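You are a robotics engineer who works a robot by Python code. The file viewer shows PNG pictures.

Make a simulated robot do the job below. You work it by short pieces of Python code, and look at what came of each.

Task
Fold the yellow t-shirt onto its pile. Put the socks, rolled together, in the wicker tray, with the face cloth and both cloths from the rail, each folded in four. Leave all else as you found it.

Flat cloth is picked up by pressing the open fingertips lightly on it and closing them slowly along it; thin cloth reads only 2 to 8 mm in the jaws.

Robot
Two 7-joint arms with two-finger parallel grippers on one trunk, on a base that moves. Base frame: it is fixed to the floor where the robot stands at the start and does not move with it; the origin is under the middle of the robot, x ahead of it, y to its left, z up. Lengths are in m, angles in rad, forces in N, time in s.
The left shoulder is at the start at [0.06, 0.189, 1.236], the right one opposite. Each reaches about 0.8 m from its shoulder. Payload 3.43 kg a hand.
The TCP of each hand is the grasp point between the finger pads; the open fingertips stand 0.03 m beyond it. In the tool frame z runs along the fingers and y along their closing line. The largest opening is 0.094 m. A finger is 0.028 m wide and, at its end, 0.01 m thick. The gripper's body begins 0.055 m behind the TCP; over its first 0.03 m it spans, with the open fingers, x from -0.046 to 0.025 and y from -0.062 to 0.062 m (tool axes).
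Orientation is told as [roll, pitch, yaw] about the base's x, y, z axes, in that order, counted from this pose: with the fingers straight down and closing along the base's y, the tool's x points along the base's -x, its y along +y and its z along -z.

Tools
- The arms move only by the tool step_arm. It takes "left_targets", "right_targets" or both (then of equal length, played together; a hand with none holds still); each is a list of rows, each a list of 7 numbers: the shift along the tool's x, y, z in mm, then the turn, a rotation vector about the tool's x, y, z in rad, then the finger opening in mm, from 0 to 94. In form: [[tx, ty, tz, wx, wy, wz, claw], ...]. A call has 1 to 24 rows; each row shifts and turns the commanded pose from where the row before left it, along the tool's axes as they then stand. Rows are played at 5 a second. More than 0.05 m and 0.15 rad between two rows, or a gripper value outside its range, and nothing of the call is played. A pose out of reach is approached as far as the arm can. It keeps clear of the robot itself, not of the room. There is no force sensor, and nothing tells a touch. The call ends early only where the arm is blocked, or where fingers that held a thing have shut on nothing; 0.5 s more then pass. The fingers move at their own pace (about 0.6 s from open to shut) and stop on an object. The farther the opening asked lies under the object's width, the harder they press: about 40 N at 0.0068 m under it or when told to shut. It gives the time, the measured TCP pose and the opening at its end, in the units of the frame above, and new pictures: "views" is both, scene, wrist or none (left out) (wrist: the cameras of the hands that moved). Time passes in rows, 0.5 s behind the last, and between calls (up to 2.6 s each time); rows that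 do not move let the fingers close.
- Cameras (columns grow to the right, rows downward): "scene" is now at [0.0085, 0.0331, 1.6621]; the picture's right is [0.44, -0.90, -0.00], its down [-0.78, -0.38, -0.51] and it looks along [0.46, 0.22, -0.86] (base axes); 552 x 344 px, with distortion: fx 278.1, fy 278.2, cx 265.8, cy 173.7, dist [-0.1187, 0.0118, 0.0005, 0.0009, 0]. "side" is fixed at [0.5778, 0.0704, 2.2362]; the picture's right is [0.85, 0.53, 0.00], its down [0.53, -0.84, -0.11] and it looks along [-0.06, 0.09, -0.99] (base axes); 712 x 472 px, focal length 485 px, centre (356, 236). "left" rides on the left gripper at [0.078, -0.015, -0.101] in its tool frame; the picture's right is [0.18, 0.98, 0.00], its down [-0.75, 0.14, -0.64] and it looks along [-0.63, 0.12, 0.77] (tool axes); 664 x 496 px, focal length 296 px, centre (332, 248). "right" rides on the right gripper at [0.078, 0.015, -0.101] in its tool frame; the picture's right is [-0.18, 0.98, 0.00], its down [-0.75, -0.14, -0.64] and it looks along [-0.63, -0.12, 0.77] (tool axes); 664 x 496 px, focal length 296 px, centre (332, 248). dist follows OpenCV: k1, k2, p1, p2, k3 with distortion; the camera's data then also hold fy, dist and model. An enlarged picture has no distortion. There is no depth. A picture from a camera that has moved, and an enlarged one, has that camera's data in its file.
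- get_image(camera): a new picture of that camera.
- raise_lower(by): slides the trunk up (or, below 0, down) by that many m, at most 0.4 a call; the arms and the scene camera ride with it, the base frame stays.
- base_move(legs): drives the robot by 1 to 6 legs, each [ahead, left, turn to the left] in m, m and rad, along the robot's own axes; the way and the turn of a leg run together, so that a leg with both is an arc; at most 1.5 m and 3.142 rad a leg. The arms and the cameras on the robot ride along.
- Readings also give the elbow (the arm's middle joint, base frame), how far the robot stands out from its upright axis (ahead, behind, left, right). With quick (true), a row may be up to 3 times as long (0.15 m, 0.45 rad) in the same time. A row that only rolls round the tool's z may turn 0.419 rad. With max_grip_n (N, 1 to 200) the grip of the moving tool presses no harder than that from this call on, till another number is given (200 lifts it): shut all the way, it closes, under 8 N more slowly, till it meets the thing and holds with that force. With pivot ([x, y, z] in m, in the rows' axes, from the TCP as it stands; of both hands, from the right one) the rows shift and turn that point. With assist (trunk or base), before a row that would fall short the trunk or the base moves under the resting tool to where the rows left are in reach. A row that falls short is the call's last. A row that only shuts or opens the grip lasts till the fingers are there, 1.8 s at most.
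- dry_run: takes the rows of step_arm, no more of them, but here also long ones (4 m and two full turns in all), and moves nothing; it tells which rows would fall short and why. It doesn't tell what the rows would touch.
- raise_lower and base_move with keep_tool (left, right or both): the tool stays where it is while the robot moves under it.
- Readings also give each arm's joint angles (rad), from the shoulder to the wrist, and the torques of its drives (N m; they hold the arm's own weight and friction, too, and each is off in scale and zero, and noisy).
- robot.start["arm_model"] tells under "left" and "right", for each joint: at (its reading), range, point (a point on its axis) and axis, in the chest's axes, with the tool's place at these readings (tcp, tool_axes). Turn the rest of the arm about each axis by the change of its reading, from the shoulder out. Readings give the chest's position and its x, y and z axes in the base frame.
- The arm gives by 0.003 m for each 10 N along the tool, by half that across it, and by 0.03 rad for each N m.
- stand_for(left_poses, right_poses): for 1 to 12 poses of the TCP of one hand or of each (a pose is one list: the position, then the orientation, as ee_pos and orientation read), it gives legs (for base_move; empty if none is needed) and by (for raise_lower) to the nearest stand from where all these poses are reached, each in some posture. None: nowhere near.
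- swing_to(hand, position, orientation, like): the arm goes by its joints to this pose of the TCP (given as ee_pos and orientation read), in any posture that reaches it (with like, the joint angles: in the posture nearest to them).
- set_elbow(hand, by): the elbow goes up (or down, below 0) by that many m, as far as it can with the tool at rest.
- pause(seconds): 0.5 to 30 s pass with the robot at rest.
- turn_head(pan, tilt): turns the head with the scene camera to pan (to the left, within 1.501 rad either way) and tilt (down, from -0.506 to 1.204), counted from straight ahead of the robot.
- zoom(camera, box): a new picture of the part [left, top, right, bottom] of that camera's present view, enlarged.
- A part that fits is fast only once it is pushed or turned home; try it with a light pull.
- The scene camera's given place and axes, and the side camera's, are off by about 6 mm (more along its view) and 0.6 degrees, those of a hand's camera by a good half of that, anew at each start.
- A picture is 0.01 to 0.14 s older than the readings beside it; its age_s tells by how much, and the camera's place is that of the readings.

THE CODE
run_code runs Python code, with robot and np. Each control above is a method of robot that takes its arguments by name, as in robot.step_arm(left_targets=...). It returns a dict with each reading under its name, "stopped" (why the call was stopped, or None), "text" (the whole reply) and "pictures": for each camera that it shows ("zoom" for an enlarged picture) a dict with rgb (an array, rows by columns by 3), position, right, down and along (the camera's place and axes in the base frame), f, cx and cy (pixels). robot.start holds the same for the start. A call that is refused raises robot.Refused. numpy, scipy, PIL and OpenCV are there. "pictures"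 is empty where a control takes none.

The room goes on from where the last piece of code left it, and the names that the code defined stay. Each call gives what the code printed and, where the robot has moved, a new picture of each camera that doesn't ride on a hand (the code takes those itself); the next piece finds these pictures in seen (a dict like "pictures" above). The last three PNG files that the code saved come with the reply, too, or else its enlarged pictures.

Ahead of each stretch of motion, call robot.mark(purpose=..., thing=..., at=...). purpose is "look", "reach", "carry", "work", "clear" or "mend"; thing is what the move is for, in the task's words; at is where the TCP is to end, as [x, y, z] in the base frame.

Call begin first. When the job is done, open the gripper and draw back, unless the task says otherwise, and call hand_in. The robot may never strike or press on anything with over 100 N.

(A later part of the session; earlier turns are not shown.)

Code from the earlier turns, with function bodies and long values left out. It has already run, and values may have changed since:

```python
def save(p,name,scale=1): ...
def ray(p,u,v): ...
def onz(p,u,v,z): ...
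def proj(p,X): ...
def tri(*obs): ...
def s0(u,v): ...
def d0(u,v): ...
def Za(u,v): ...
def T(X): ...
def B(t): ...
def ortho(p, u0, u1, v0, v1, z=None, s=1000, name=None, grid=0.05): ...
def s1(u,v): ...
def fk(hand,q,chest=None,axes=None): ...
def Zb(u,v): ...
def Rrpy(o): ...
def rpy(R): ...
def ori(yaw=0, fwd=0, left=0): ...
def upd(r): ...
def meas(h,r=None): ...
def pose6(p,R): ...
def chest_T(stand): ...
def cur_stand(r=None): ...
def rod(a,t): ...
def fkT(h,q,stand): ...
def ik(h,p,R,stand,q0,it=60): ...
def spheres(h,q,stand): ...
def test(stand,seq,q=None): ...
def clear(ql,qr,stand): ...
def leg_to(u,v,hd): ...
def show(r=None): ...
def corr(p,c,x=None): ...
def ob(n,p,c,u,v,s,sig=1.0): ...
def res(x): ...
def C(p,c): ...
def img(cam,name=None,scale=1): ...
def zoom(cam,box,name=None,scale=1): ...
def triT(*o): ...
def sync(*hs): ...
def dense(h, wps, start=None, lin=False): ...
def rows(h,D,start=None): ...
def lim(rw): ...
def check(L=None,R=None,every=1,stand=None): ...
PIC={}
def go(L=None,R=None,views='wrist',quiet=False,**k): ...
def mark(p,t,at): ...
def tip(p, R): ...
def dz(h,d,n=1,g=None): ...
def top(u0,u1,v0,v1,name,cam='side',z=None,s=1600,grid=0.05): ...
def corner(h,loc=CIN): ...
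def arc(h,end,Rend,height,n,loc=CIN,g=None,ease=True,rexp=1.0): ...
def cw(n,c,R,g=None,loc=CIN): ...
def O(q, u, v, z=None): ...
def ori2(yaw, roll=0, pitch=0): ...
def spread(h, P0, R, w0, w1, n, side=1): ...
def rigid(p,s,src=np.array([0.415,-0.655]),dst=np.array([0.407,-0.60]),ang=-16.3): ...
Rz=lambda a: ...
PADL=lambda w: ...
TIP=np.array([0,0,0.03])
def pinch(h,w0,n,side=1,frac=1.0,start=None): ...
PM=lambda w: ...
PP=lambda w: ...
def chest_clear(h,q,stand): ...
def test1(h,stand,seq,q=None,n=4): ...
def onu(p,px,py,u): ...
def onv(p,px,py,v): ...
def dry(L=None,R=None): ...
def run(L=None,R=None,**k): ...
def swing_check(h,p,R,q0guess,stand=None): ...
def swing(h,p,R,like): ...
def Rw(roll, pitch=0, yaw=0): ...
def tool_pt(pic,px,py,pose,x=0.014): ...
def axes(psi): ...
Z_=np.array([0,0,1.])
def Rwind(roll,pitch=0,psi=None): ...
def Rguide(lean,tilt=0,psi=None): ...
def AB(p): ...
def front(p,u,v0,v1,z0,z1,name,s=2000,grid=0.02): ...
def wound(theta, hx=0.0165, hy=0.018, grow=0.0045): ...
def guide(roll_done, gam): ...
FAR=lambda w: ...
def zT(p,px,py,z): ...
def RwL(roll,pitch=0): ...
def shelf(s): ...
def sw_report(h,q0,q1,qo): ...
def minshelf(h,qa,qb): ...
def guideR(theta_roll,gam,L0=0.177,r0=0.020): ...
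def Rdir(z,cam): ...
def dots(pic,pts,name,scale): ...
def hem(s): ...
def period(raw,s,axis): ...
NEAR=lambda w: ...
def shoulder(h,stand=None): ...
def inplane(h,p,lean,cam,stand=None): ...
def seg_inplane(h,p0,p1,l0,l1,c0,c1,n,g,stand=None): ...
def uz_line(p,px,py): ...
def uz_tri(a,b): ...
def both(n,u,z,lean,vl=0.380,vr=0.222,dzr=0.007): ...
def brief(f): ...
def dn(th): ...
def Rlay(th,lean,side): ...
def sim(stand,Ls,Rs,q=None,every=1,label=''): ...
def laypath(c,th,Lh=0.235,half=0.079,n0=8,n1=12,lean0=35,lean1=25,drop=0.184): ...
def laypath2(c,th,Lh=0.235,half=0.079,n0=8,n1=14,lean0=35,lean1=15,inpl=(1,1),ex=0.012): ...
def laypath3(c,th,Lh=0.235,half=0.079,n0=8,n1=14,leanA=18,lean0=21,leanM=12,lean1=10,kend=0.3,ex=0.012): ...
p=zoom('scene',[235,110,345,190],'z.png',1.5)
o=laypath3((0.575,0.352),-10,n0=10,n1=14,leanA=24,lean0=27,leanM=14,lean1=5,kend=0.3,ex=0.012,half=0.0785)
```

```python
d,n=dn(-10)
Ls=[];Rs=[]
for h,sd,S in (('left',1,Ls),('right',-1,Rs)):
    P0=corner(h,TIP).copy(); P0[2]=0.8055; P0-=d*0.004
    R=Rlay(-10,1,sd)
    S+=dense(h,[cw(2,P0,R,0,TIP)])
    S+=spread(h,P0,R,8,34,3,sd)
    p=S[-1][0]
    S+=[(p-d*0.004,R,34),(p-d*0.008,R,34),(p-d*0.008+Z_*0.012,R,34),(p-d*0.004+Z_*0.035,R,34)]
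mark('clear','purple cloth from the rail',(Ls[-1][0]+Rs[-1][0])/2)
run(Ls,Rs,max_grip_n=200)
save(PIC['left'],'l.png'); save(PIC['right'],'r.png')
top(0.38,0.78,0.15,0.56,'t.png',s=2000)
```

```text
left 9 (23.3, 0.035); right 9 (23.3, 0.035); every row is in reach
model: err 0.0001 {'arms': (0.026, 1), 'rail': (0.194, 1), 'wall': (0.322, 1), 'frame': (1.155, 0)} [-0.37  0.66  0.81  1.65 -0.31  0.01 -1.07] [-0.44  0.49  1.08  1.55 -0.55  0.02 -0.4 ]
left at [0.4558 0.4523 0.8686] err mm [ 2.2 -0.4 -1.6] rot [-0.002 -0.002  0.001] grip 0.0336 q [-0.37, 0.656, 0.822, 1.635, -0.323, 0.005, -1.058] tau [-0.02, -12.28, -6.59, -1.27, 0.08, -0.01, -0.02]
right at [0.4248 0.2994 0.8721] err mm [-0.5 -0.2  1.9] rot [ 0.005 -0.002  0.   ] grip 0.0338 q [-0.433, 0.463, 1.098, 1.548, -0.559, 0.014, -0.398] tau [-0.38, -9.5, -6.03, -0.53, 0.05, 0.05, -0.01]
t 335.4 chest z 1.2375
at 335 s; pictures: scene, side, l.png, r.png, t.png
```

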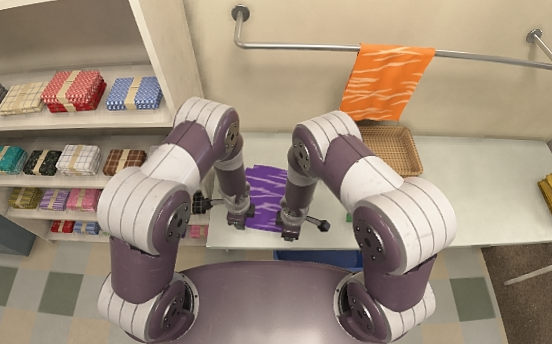

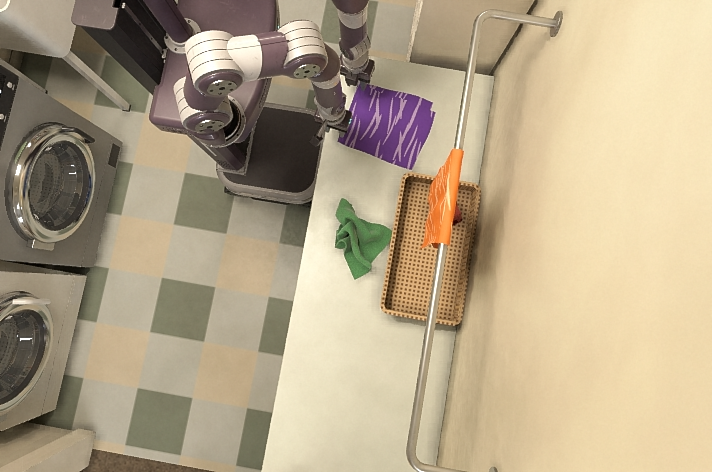

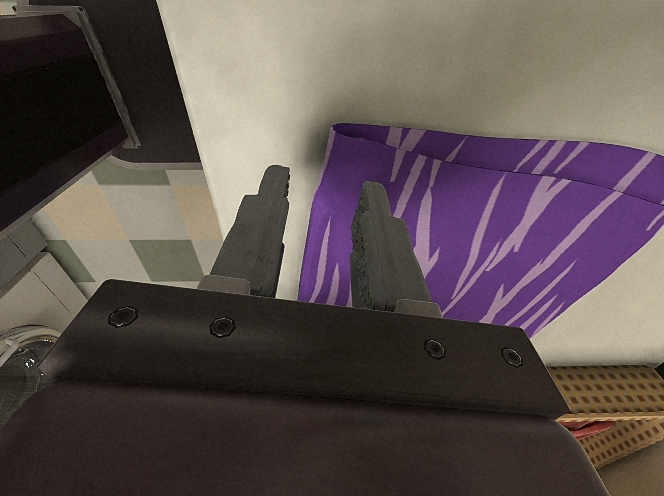

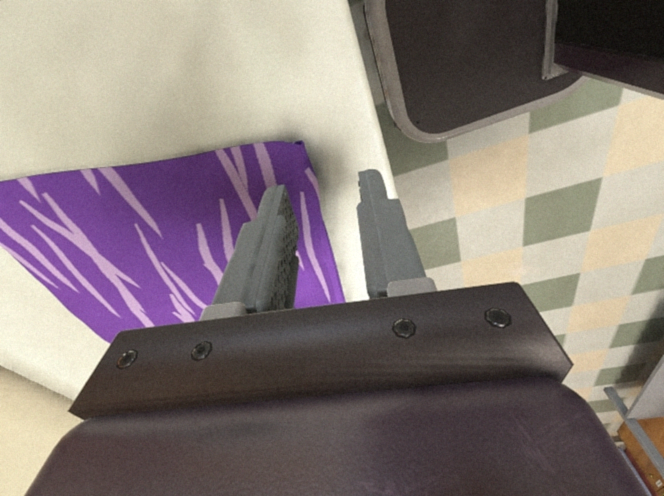

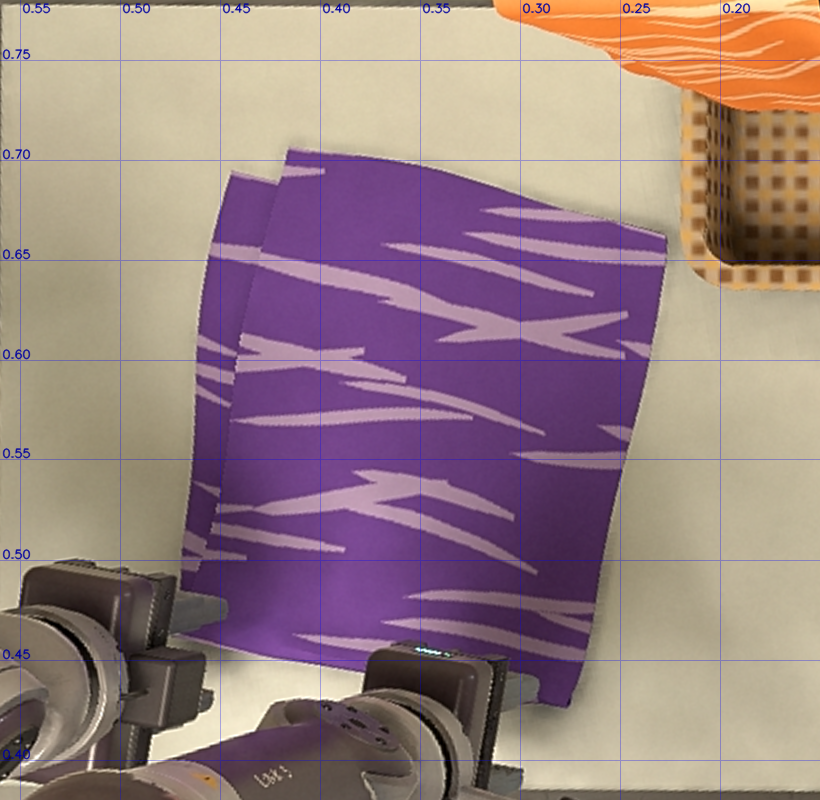

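```python
RL=ori2(-6,0,0); RL=ori(-6,5,0)
RR=ori(80,0,-4)
PL=np.array([0.705,0.396,0.828]); PR=np.array([0.642,0.236,0.832])
cl=corner('left',TIP); cr=corner('right',TIP)
Ls=dense('left',[cw(6,(0.585,0.43,0.855),ori(-62,1,0),32,TIP),cw(7,PL,RL,30,TIP)])
Rs=dense('right',[cw(6,(0.54,0.27,0.86),ori(80,0,-1),32,TIP),cw(7,PR,RR,30,TIP)])
mark('reach','top hem corners of the purple cloth',(PL+PR)/2+Z_*0.03)
run(Ls,Rs)
pl=zoom('left',[190,60,470,270],'l.png'); pr=zoom('right',[190,60,470,270],'r.png')
ortho(pl,0.62,0.76,0.34,0.48,z=0.802,s=5000,name='lo.png',grid=0.01)
ortho(pr,0.58,0.72,0.18,0.32,z=0.802,s=5000,name='ro.png',grid=0.01)
```

```text
left 13 (24.5, 0.14); right 13 (22.3, 0.007); every row is in reach
model: err 0.0002 {'arms': (0.027, 0), 'rail': (0.108, 12), 'wall': (0.123, 12), 'frame': (1.087, 12)} [-0.31  1.57 -0.12  0.88 -0.04  0.73  0.23] [-0.14  1.44 -0.27  1.48 -0.14  0.51 -1.12]
left at [0.7045 0.3951 0.8576] err mm [ 2.1 -0.9 -0.3] rot [-0.003 -0.004  0.   ] grip 0.0306 q [-0.316, 1.525, -0.031, 0.84, -0.038, 0.717, 0.232] tau [-0.11, -19.49, -9.7, -4.18, -0.03, -0.15, -0.04]
right at [0.6424 0.2385 0.8636] err mm [0.4 0.4 1.7] rot [0.004 0.002 0.001] grip 0.031 q [-0.141, 1.307, -0.014, 1.361, -0.134, 0.501, -1.133] tau [-0.62, -16.37, -7.93, -2.58, -0.15, -0.02, 0.06]
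t 338.6 chest z 1.2405
at 339 s; pictures: scene, side, r.png, lo.png, ro.png
```

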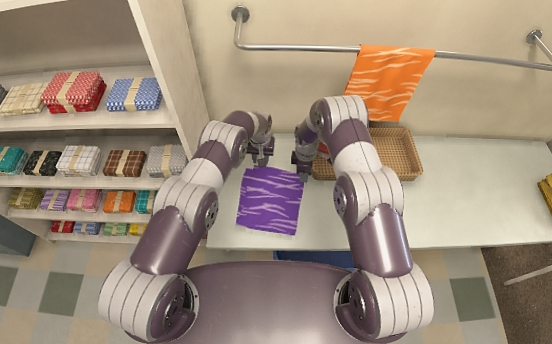

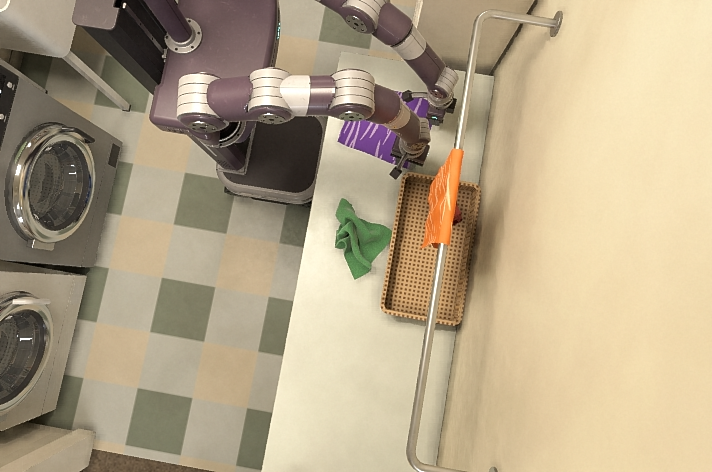

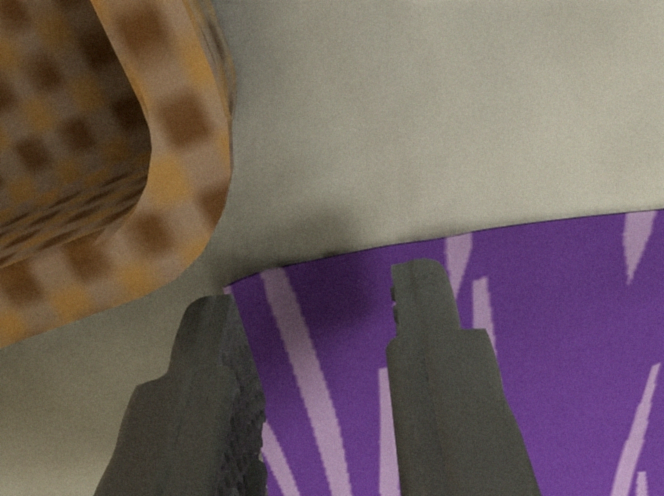

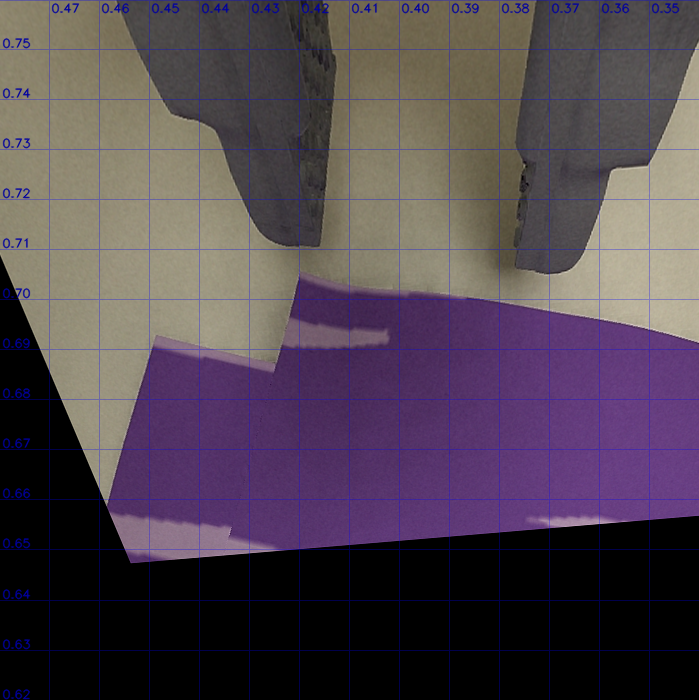

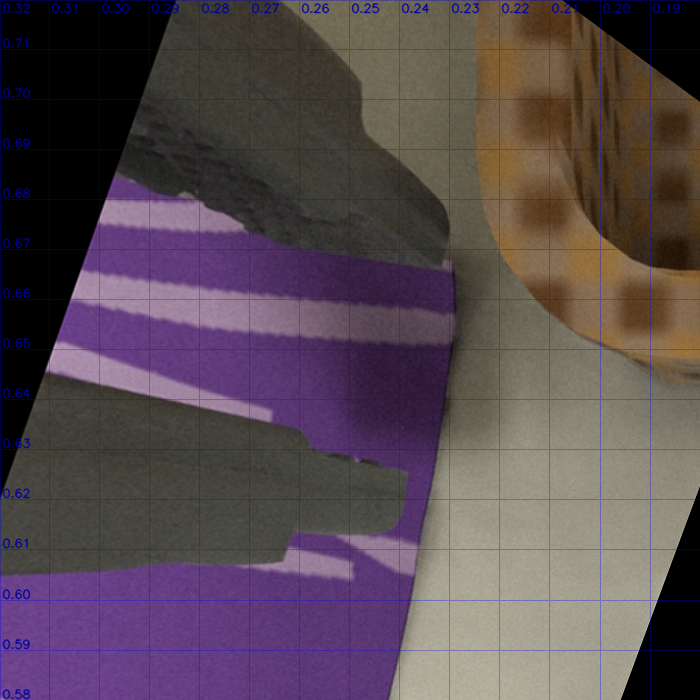

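```python
RL=ori(-8,4,0); RR=ori(84,0,-3)
PL=np.array([0.7005,0.4012,0.7995]); PR=np.array([0.6465,0.2335,0.7985])
Ls=dense('left',[cw(2,PL+Z_*0.008,RL,30,TIP),cw(2,PL,RL,30,TIP)]); Rs=dense('right',[cw(2,PR+Z_*0.008,RR,30,TIP),cw(2,PR,RR,30,TIP)])
Ls+=[Ls[-1]]; Rs+=[Rs[-1]]
Ls+=pinch('left',30,6,-1,start=Ls[-1][:2]); Rs+=pinch('right',30,6,1,start=Rs[-1][:2])
print([ (np.round(x[0],4),x[2]) for x in Ls[4:]]); print([ (np.round(x[0],4),x[2]) for x in Rs[4:]])
```

```text
[(array([0.6984, 0.4012, 0.8294]), 30.0), (array([0.6981, 0.3987, 0.8294]), 25.0), (array([0.6977, 0.3962, 0.8294]), 20.0), (array([0.6974, 0.3938, 0.8294]), 15.0), (array([0.697 , 0.3913, 0.8294]), 10.0), (array([0.6967, 0.3888, 0.8294]), 5.0), (array([0.6965, 0.3878, 0.8294]), 0.0), (array([0.6965, 0.3878, 0.8294]), 0.0)]
[(array([0.6465, 0.2351, 0.8285]), 30.0), (array([0.644 , 0.2353, 0.8285]), 25.0), (array([0.6415, 0.2356, 0.8285]), 20.0), (array([0.639 , 0.2359, 0.8285]), 15.0), (array([0.6366, 0.2361, 0.8285]), 10.0), (array([0.6341, 0.2364, 0.8285]), 5.0), (array([0.6331, 0.2365, 0.8285]), 0.0), (array([0.6331, 0.2365, 0.8285]), 0.0)]
at 339 s; pictures: none, as the robot has not moved
```

```python
for S in (Ls,Rs):
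    p,R,_=S[-1]
    S+=[(p+Z_*0.008-d*0.001,R,0),(p+Z_*0.022-d*0.004,R,0)]
mark('mend','skewed top layer of the purple cloth',(Ls[-1][0]+Rs[-1][0])/2)
run(Ls,Rs)
pl=zoom('left',[150,0,550,300],'l.png'); pr=zoom('right',[150,0,550,300],'r.png')
zoom('scene',[220,130,330,240],'z.png')
```

```text
left 14 (14.3, 0.02); right 14 (15.9, 0.036); every row is in reach
model: err 0.0002 {'arms': (0.037, 10), 'rail': (0.112, 0), 'wall': (0.124, 0), 'frame': (1.08, 1)} [-0.33  1.53 -0.02  0.85 -0.03  0.72  0.21] [-0.14  1.31  0.01  1.39 -0.12  0.44 -1.21]
left at [0.695  0.387  0.8501] err mm [ 2.4 -1.5 -1.3] rot [-0.004 -0.007  0.001] grip 0.006 q [-0.333, 1.52, -0.012, 0.85, -0.033, 0.705, 0.215] tau [0.02, -18.93, -9.59, -4.5, 0.0, -0.1, -0.03]
right at [0.6297 0.2383 0.8517] err mm [0.5 1.1 1.2] rot [-0.001  0.002  0.006] grip 0.0074 q [-0.14, 1.297, 0.021, 1.393, -0.122, 0.442, -1.215] tau [0.1, -16.29, -8.28, -2.76, 0.02, 0.12, -0.02]
t 341.9 chest z 1.2405
at 342 s; pictures: scene, side, l.png, r.png, z.png
```

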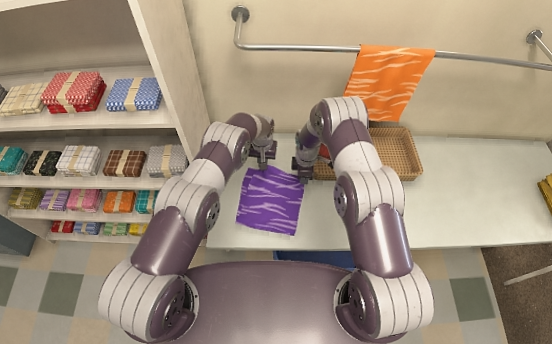

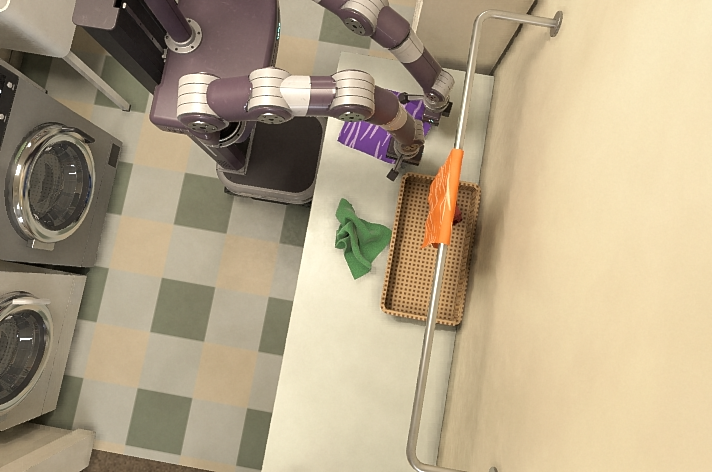

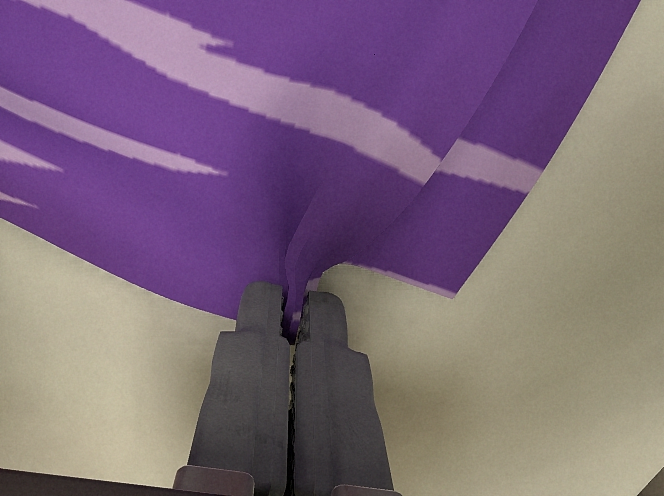

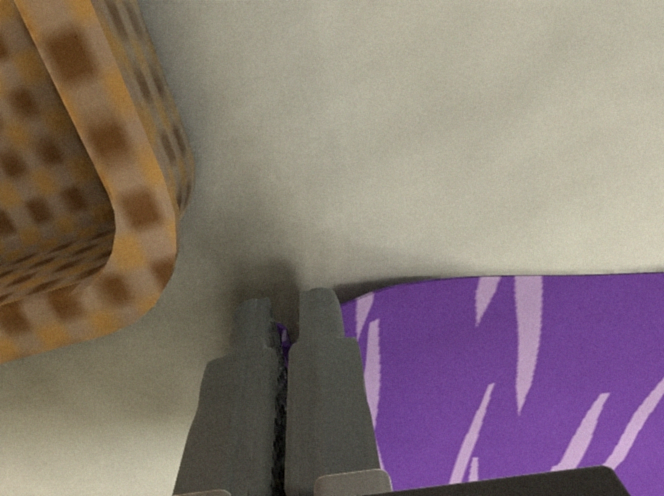

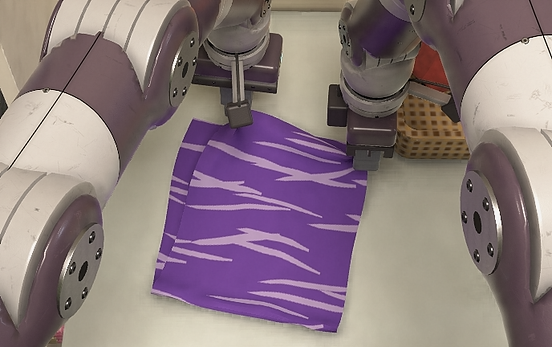

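```python
print(zT(pl,455,298,0.802), zT(pl,340,263,0.802))
a=zoom('left',[280,130,400,220],'l.png'); b=zoom('right',[270,130,400,230],'r.png')
zoom('scene',[240,150,315,200],'z.png',1.5)
```

```text
[0.6946 0.4417 0.802 ] [0.6841 0.4025 0.802 ]
at 342 s; pictures: l.png, r.png, z.png
```

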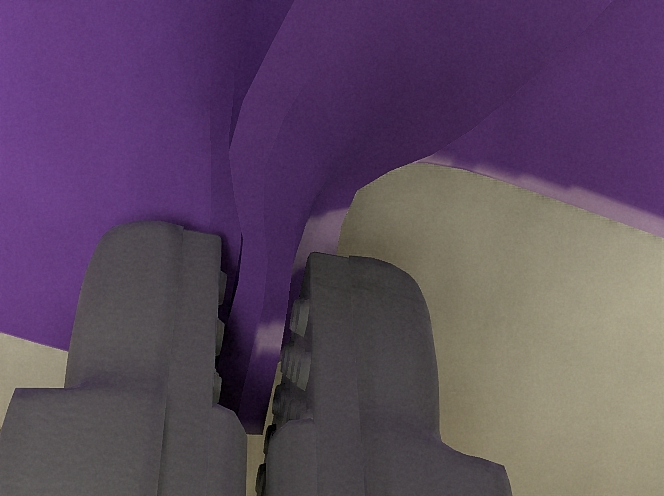

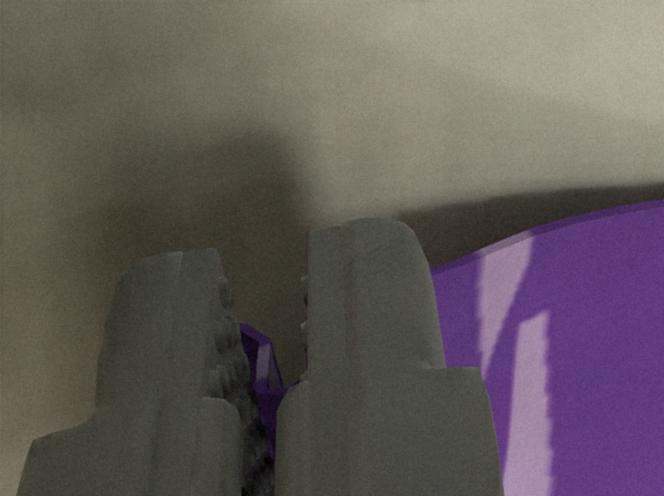

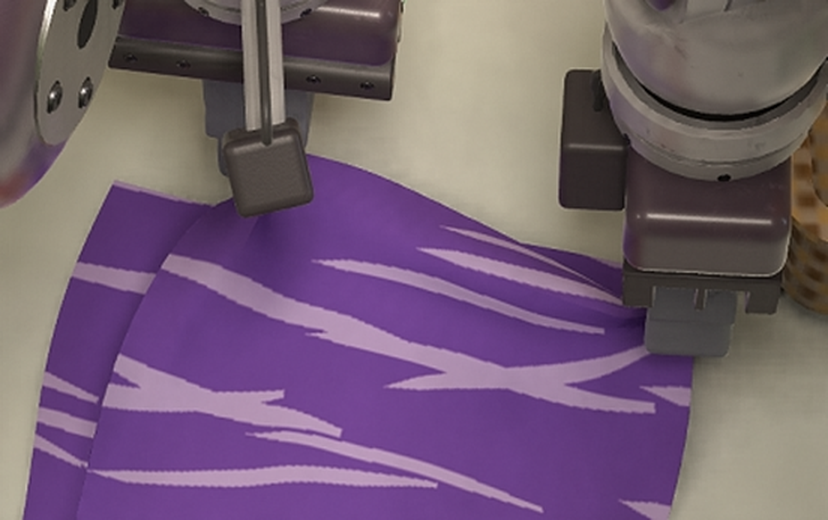

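```python
F0=np.array([0.428,0.275,0.80]); F1=np.array([0.463,0.472,0.80])
nF=(F1-F0)/np.linalg.norm(F1-F0); dF=np.array([nF[1],-nF[0],0])
H0={'left':np.array([0.6986,0.3878,0.80]),'right':np.array([0.6331,0.235,0.80])}
SH={'left':np.array([-0.008,0.022,0]),'right':np.array([0.003,0.019,0])}
def liftpt(h,phi,k,w):
    q=H0[h]+SH[h]*w-F0; x=q@dF; a=np.radians(phi)
    return F0+nF*(q@nF)+k*x*(dF*np.cos(a)+Z_*np.sin(a))
RLu=ori(-3,11,0); RRu=ori(89,8,-2)
Ls=dense('left',[cw(3,liftpt('left',22,0.965,0.2),ori(-7,9,0),0,TIP),cw(5,liftpt('left',50,0.93,1),RLu,0,TIP)])
Rs=dense('right',[cw(3,liftpt('right',22,0.965,0.2),ori(85,5,-3),0,TIP),cw(5,liftpt('right',50,0.93,1),RRu,0,TIP)])
mark('mend','skewed top layer of the purple cloth',(Ls[-1][0]+Rs[-1][0])/2)
run(Ls,Rs)
save(PIC['left'],'l.png'); save(PIC['right'],'r.png')
top(0.38,0.78,0.15,0.56,'t.png',s=2000)
```

```text
left 8 (25.1, 0.03); right 8 (20.6, 0.03); every row is in reach
model: err 0.0001 {'arms': (0.037, 0), 'rail': (0.107, 3), 'wall': (0.139, 0), 'frame': (1.084, 0)} [-0.34  0.71  0.25  1.73 -0.22  0.28  0.49] [-0.26  0.73  0.17  1.97 -0.43  0.17 -0.86]
left at [0.592  0.4264 0.9969] err mm [0.2 0.1 0.1] rot [ 0.002 -0.    -0.002] grip 0.0061 q [-0.346, 0.696, 0.264, 1.717, -0.234, 0.29, 0.503] tau [0.32, -14.4, -8.44, -3.5, 0.07, -0.27, -0.02]
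right at [0.5488 0.2694 0.9803] err mm [-0.5 -0.3  2. ] rot [0.002 0.    0.005] grip 0.0074 q [-0.258, 0.707, 0.188, 1.96, -0.403, 0.173, -0.901] tau [-0.3, -12.18, -6.91, -2.04, -0.01, -0.07, -0.01]
t 344.7 chest z 1.2405
at 345 s; pictures: scene, side, l.png, r.png, t.png
```

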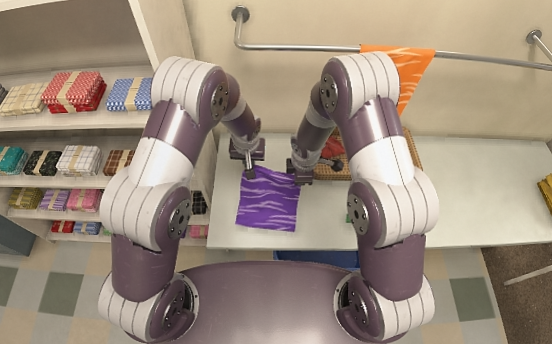

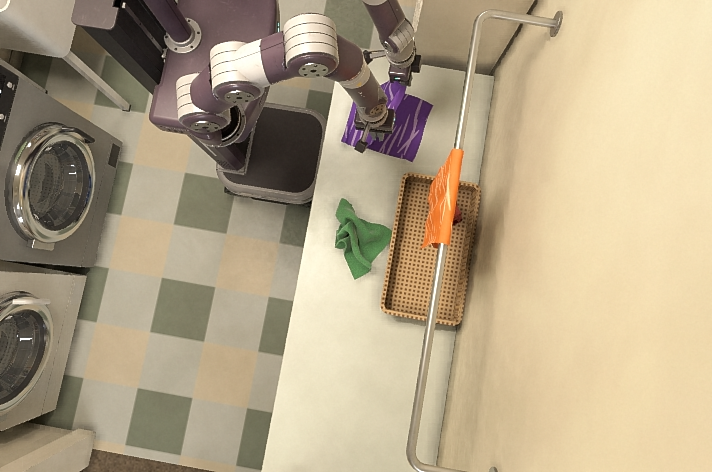

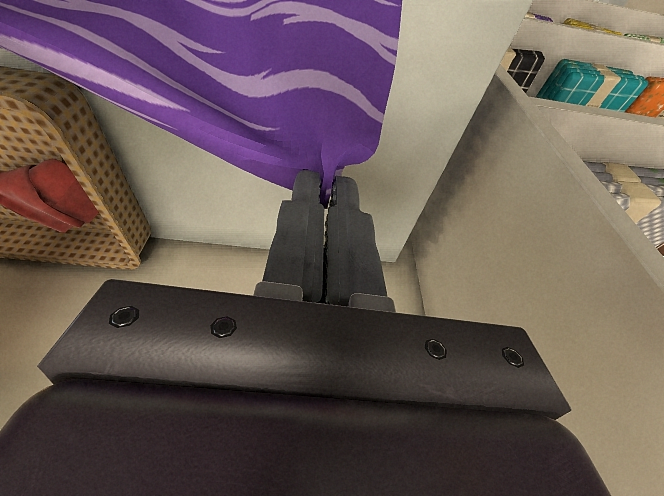

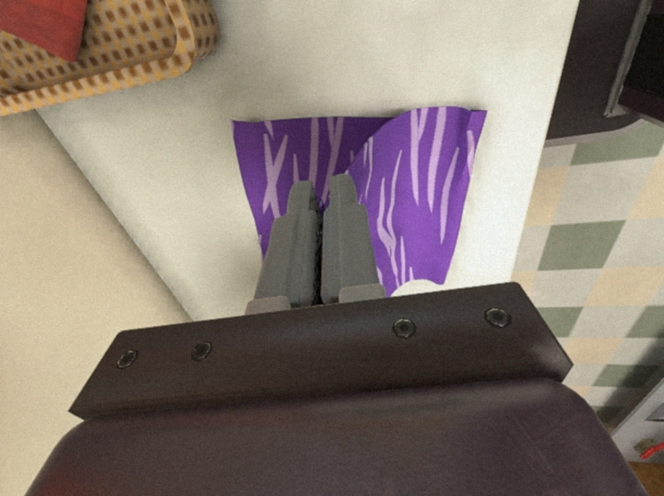

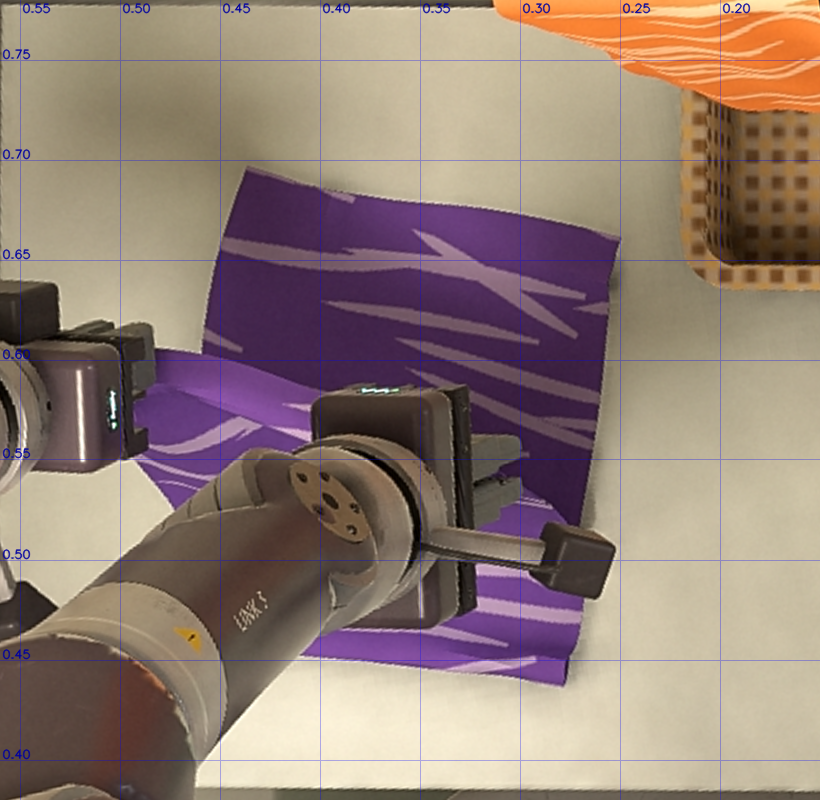

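```python
SH={'left':np.array([-0.008,0.022,0]),'right':np.array([-0.001,0.0235,0])}
RL1=ori(-8,4,0); RR1=ori(85,0,-2)
def lp(h,phi,k,dzz=0): return liftpt(h,phi,k,1)+Z_*dzz
Ls=dense('left',[cw(4,lp('left',24,0.965),ori(-6,9,0),0,TIP),cw(3,lp('left',7,1.0),ori(-8,6,0),0,TIP),cw(3,lp('left',0,1.0,0.006),RL1,0,TIP)])
Rs=dense('right',[cw(4,lp('right',24,0.965),ori(87,4,-2),0,TIP),cw(3,lp('right',7,1.0),ori(85,1,-2),0,TIP),cw(3,lp('right',0,1.0,0.005),RR1,0,TIP)])
for h,S,R,sd in (('left',Ls,RL1,-1),('right',Rs,RR1,1)):
    P0=S[-1][0]+R@TIP+R[:,1]*sd*0.002
    S+=spread(h,P0,R,8,36,4,sd)
    p=S[-1][0]
    S+=[(p,R,36),(p+Z_*0.012,R,36),(p+Z_*0.035,R,36)]
mark('mend','skewed top layer of the purple cloth',(Ls[-1][0]+Rs[-1][0])/2)
run(Ls,Rs)
save(PIC['left'],'l.png'); save(PIC['right'],'r.png')
zoom('scene',[220,130,330,240],'z.png',1.3)
```

```text
left 17 (27.0, 0.021); right 17 (23.8, 0.021); every row is in reach
model: err 0.0002 {'arms': (0.035, 2), 'rail': (0.107, 16), 'wall': (0.132, 12), 'frame': (1.101, 11)} [-0.27  1.4   0.04  0.97 -0.03  0.66  0.14] [-0.17  1.31 -0.01  1.31 -0.07  0.54 -1.25]
left at [0.6921 0.4245 0.8705] err mm [ 1.4 -1.1 -0.6] rot [ 0.001 -0.005  0.   ] grip 0.036 q [-0.269, 1.374, 0.07, 0.977, -0.033, 0.648, 0.148] tau [-0.27, -18.89, -9.51, -3.7, -0.02, -0.07, 0.05]
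right at [0.648  0.259  0.8719] err mm [-0.   0.9  1.9] rot [ 0.005 -0.     0.002] grip 0.0364 q [-0.166, 1.281, 0.016, 1.321, -0.059, 0.525, -1.26] tau [-0.51, -16.02, -8.35, -2.83, -0.06, 0.06, 0.03]
t 348.9 chest z 1.2404
at 349 s; pictures: scene, side, l.png, r.png, z.png
```

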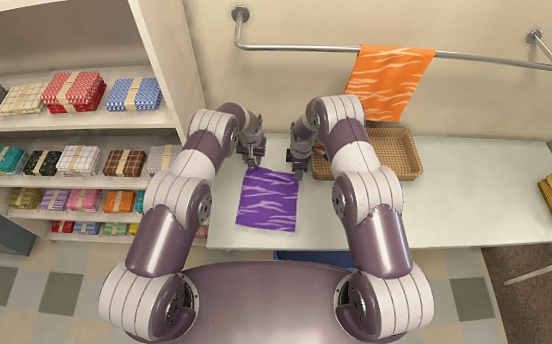

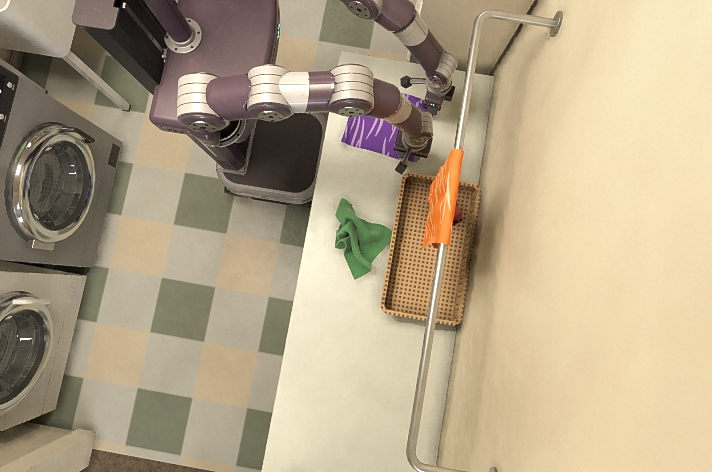

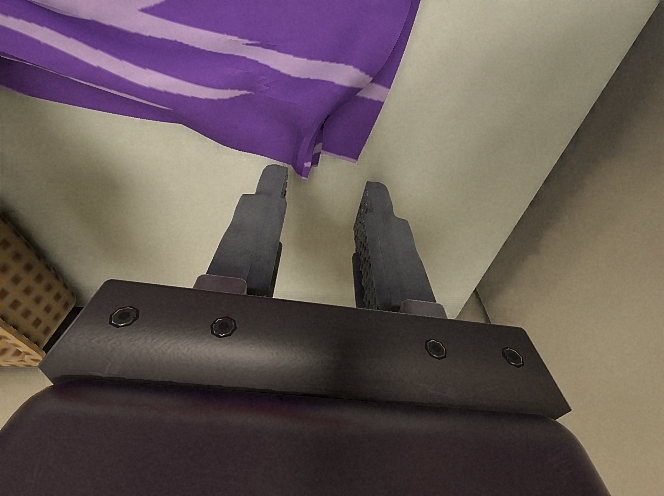

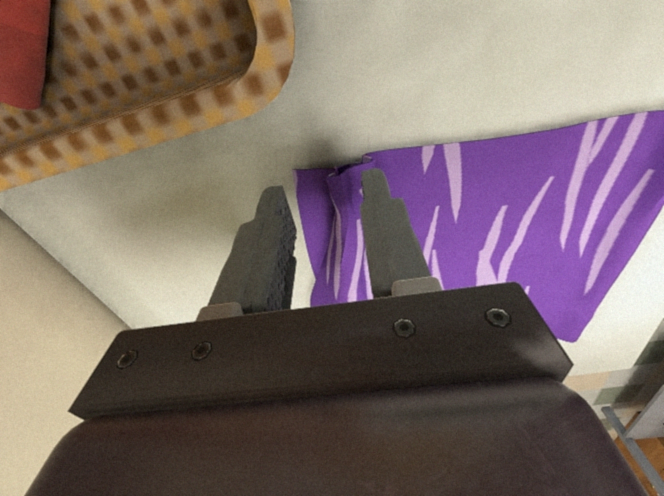

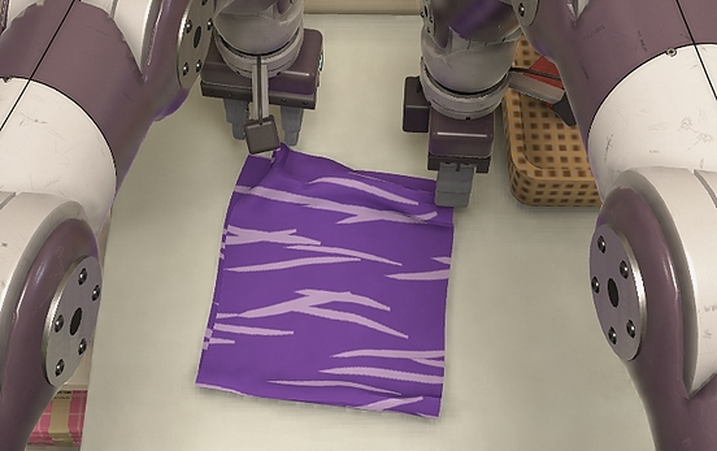

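```python
pl=zoom('left',[240,70,420,205],'l.png'); pr=zoom('right',[265,120,425,240],'r.png')
ortho(pl,0.63,0.73,0.36,0.47,z=0.803,s=6000,name='lo.png',grid=0.01)
```

```text
at 349 s; pictures: l.png, r.png, lo.png
```

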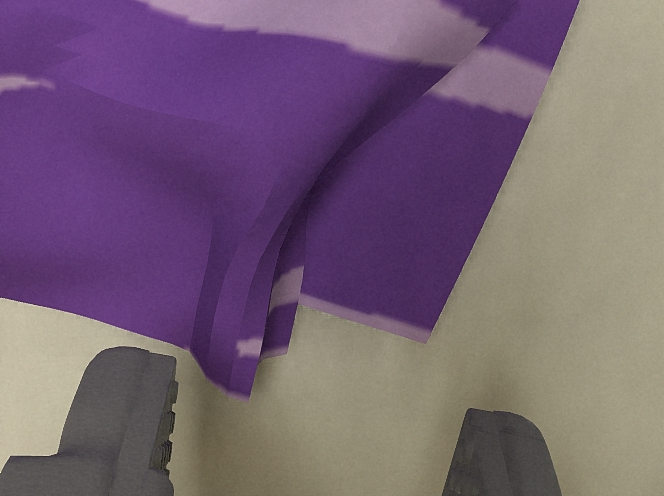

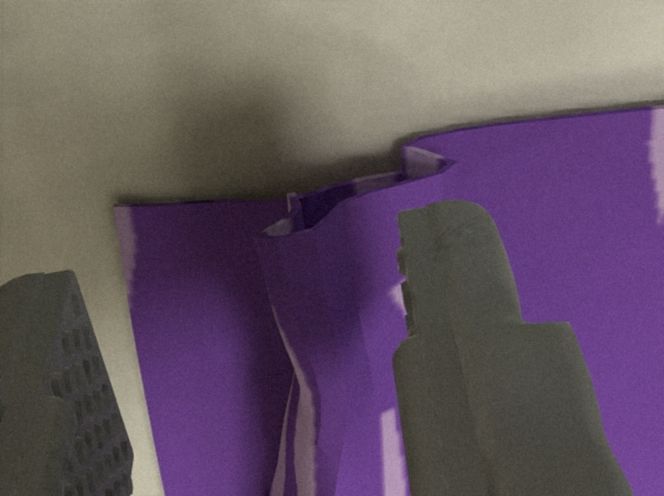

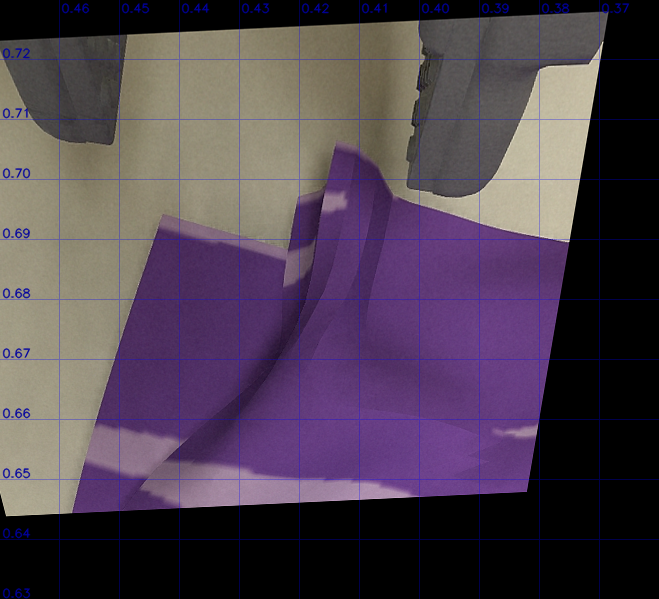

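```python
for px,py,z in ((405,148,0.804),(290,195,0.804),(460,160,0.812),(265,235,0.815),(380,185,0.815),(115,205,0.802),(300,400,0.806)):
    print((px,py),zT(pr,px,py,z))
for px,py,z in ((190,350,0.803),(250,402,0.816),(288,353,0.803),(430,343,0.802)):
    print((px,py),zT(pl,px,py,z))
print(meas('left')[0]+meas('left')[1]@TIP, corner('left',TIP)); print(meas('right')[0]+meas('right')[1]@TIP, corner('right',TIP))
```

```text
(405, 148) [0.6249 0.2539 0.804 ]
(290, 195) [0.6425 0.2563 0.804 ]
(460, 160) [0.618  0.2544 0.812 ]
(265, 235) [0.6462 0.2566 0.815 ]
(380, 185) [0.6292 0.2537 0.815 ]
(115, 205) [0.6683 0.2518 0.802 ]
(300, 400) [0.6498 0.2894 0.806 ]
(190, 350) [0.6973 0.4046 0.803 ]
(250, 402) [0.6986 0.4152 0.816 ]
(288, 353) [0.6971 0.4206 0.803 ]
(430, 343) [0.6947 0.4437 0.802 ]
[0.6944 0.4245 0.8406] [0.6944 0.4245 0.8406]
[0.6481 0.2581 0.8419] [0.6481 0.2581 0.8419]
at 349 s; pictures: none, as the robot has not moved
```

```python
def at_face(P,R,w,sd):   # TCP pose with finger sd's inner face tip at P
    return (np.array(P,float)-R@np.array([0,sd*w/2000,0.03]),R,w)
RL1=ori(-8,3,0); RR1=ori(86,0,0)
PL=np.array([0.6855,0.3855,0.8015]); PR=np.array([0.608,0.2645,0.8005])
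Ls=[at_face(PL+Z_*0.032+[0.003,0.010,0],RL1,30,-1),at_face(PL+Z_*0.024,RL1,27,-1),at_face(PL+Z_*0.016,RL1,27,-1),at_face(PL+Z_*0.008,RL1,23,-1),at_face(PL+Z_*0.002,RL1,19,-1),at_face(PL,RL1,19,-1),at_face(PL,RL1,19,-1)]
Ls+=[at_face(PL,RL1,w,-1) for w in (24,29,34,39,43,43)]
Rs=[at_face(PR+Z_*0.034+[0.010,-0.003,0],RR1,32,1),at_face(PR+Z_*0.025,RR1,28,1),at_face(PR+Z_*0.016,RR1,28,1),at_face(PR+Z_*0.008,RR1,24,1),at_face(PR+Z_*0.002,RR1,24,1),at_face(PR,RR1,24,1),at_face(PR,RR1,24,1)]
Rs+=[at_face(PR,RR1,w,1) for w in (29,35,41,46,51,51)]
for S in (Ls,Rs):
    p,R,w=S[-1]; S+=[(p+Z_*0.012,R,w),(p+Z_*0.035,R,w)]
mark('mend','creased hem corners of the purple cloth',(Ls[-1][0]+Rs[-1][0])/2)
run(Ls,Rs)
pl=zoom('left',[220,50,440,215],'l.png'); pr=zoom('right',[245,100,445,250],'r.png')
zoom('scene',[220,130,330,240],'z.png',1.3)
```

```text
left 15 (23.0, 0.017); right 15 (23.0, 0.039); every row is in reach
model: err 0.0002 {'arms': (0.021, 4), 'rail': (0.11, 0), 'wall': (0.132, 0), 'frame': (1.099, 0)} [-0.3   1.42  0.05  0.93 -0.02  0.69  0.17] [-0.17  1.27  0.04  1.37 -0.    0.47 -1.33]
left at [0.6883 0.4061 0.867 ] err mm [ 1.3 -0.7  0.4] rot [-0.003 -0.004 -0.001] grip 0.043 q [-0.302, 1.403, 0.063, 0.93, -0.023, 0.686, 0.173] tau [0.21, -18.39, -9.78, -4.33, 0.05, -0.08, 0.01]
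right at [0.6335 0.2636 0.8679] err mm [0.1 0.8 2.4] rot [ 0.002 -0.     0.004] grip 0.0515 q [-0.169, 1.244, 0.058, 1.372, 0.0, 0.466, -1.332] tau [-0.26, -15.37, -8.26, -2.89, -0.03, 0.08, 0.01]
t 353.0 chest z 1.2404
at 353 s; pictures: scene, side, l.png, r.png, z.png
```

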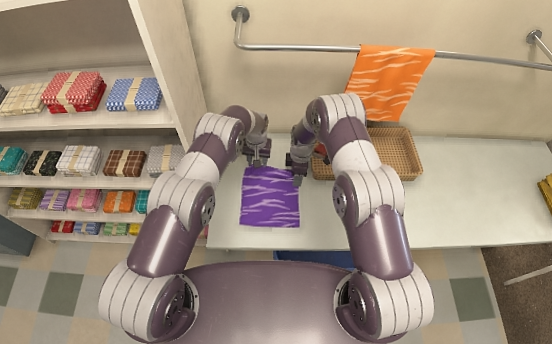

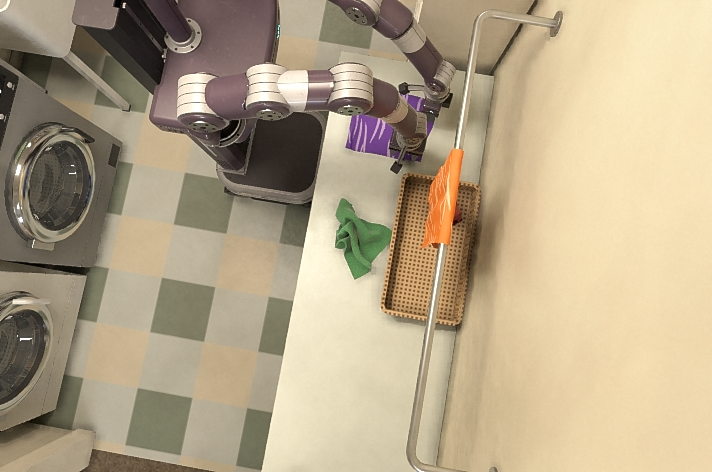

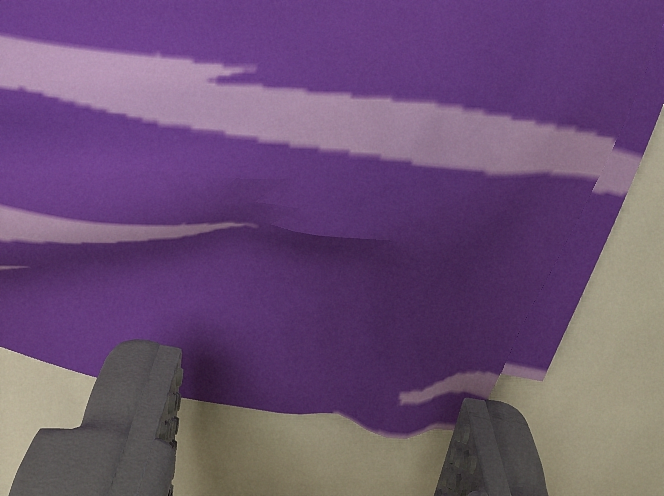

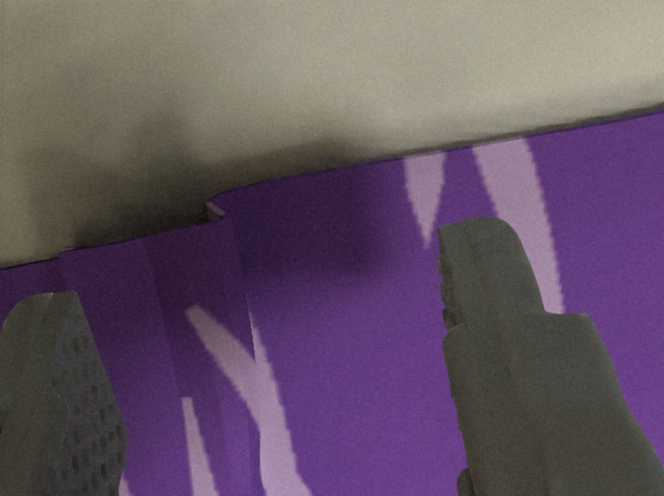

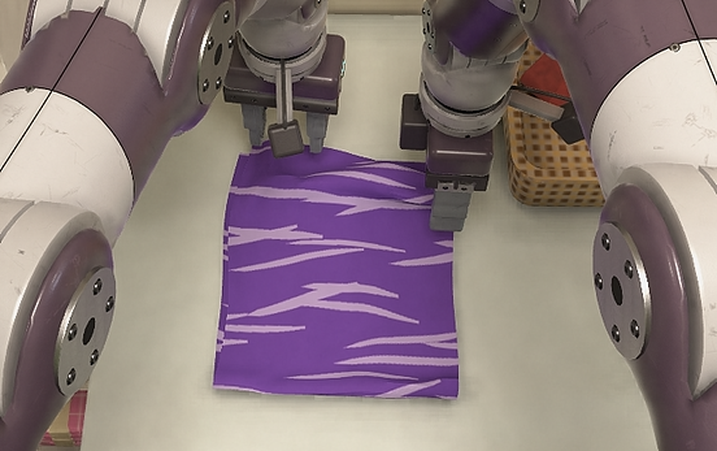

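```python
ps=zoom('scene',[220,130,330,240],'z.png')
ortho(ps,0.42,0.74,0.20,0.50,z=0.803,s=2500,name='so.png',grid=0.02)
top(0.42,0.74,0.20,0.50,'t.png',s=2500,grid=0.02)
for stand in (cur_stand(),(0.112,0.29,0.007,1.238)):
  for yr in (-3,177):
    q={'left':[-0.37,0.66,0.81,1.65,-0.31,0.2,0.3],'right':[-0.3,1.3,0,1.2,0,0.6,0.3 if yr<0 else -2.8]}
    sim(stand,[cw(1,(0.475,0.355,0.8),ori(-3,0,0),30,TIP)[1:]],[cw(1,(0.665,0.343,0.8),ori(yr,2,0),30,TIP)[1:]],q=q)
```

```text
0 L [-0.6   0.95  0.64  1.38  0.01  0.17  0.53] R [-0.32  1.5  -0.02  1.02 -0.02  0.61  0.39] [0.0001, 0.0002] {'arms': -0.037, 'rail': 0.134, 'wall': 0.16, 'frame': 1.154} ch 0.068 0.108 shelf 0.164 hem 0.001
 0 L [-0.6   0.95  0.64  1.38  0.01  0.17  0.53] R [-0.32  1.5  -0.02  1.02 -0.02  0.61 -2.75] [0.0001, 0.0002] {'arms': -0.037, 'rail': 0.134, 'wall': 0.094, 'frame': 1.154} ch 0.068 0.108 shelf 0.164 hem 0.001
 0 L [-0.39  0.86  0.74  1.48  0.01  0.06  0.32] R [-0.46  1.68 -0.12  0.74 -0.02  0.81  0.53] [0.0001, 0.0] {'arms': -0.007, 'rail': 0.164, 'wall': 0.159, 'frame': 1.083} ch 0.072 0.068 shelf 0.17 hem 0.001
 0 L [-0.39  0.86  0.74  1.48  0.01  0.06  0.32] R [-0.46  1.68 -0.12  0.74 -0.02  0.81 -2.61] [0.0001, 0.0] {'arms': -0.007, 'rail': 0.164, 'wall': 0.094, 'frame': 1.083} ch 0.072 0.068 shelf 0.17 hem 0.001
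at 353 s; pictures: z.png, so.png, t.png
```

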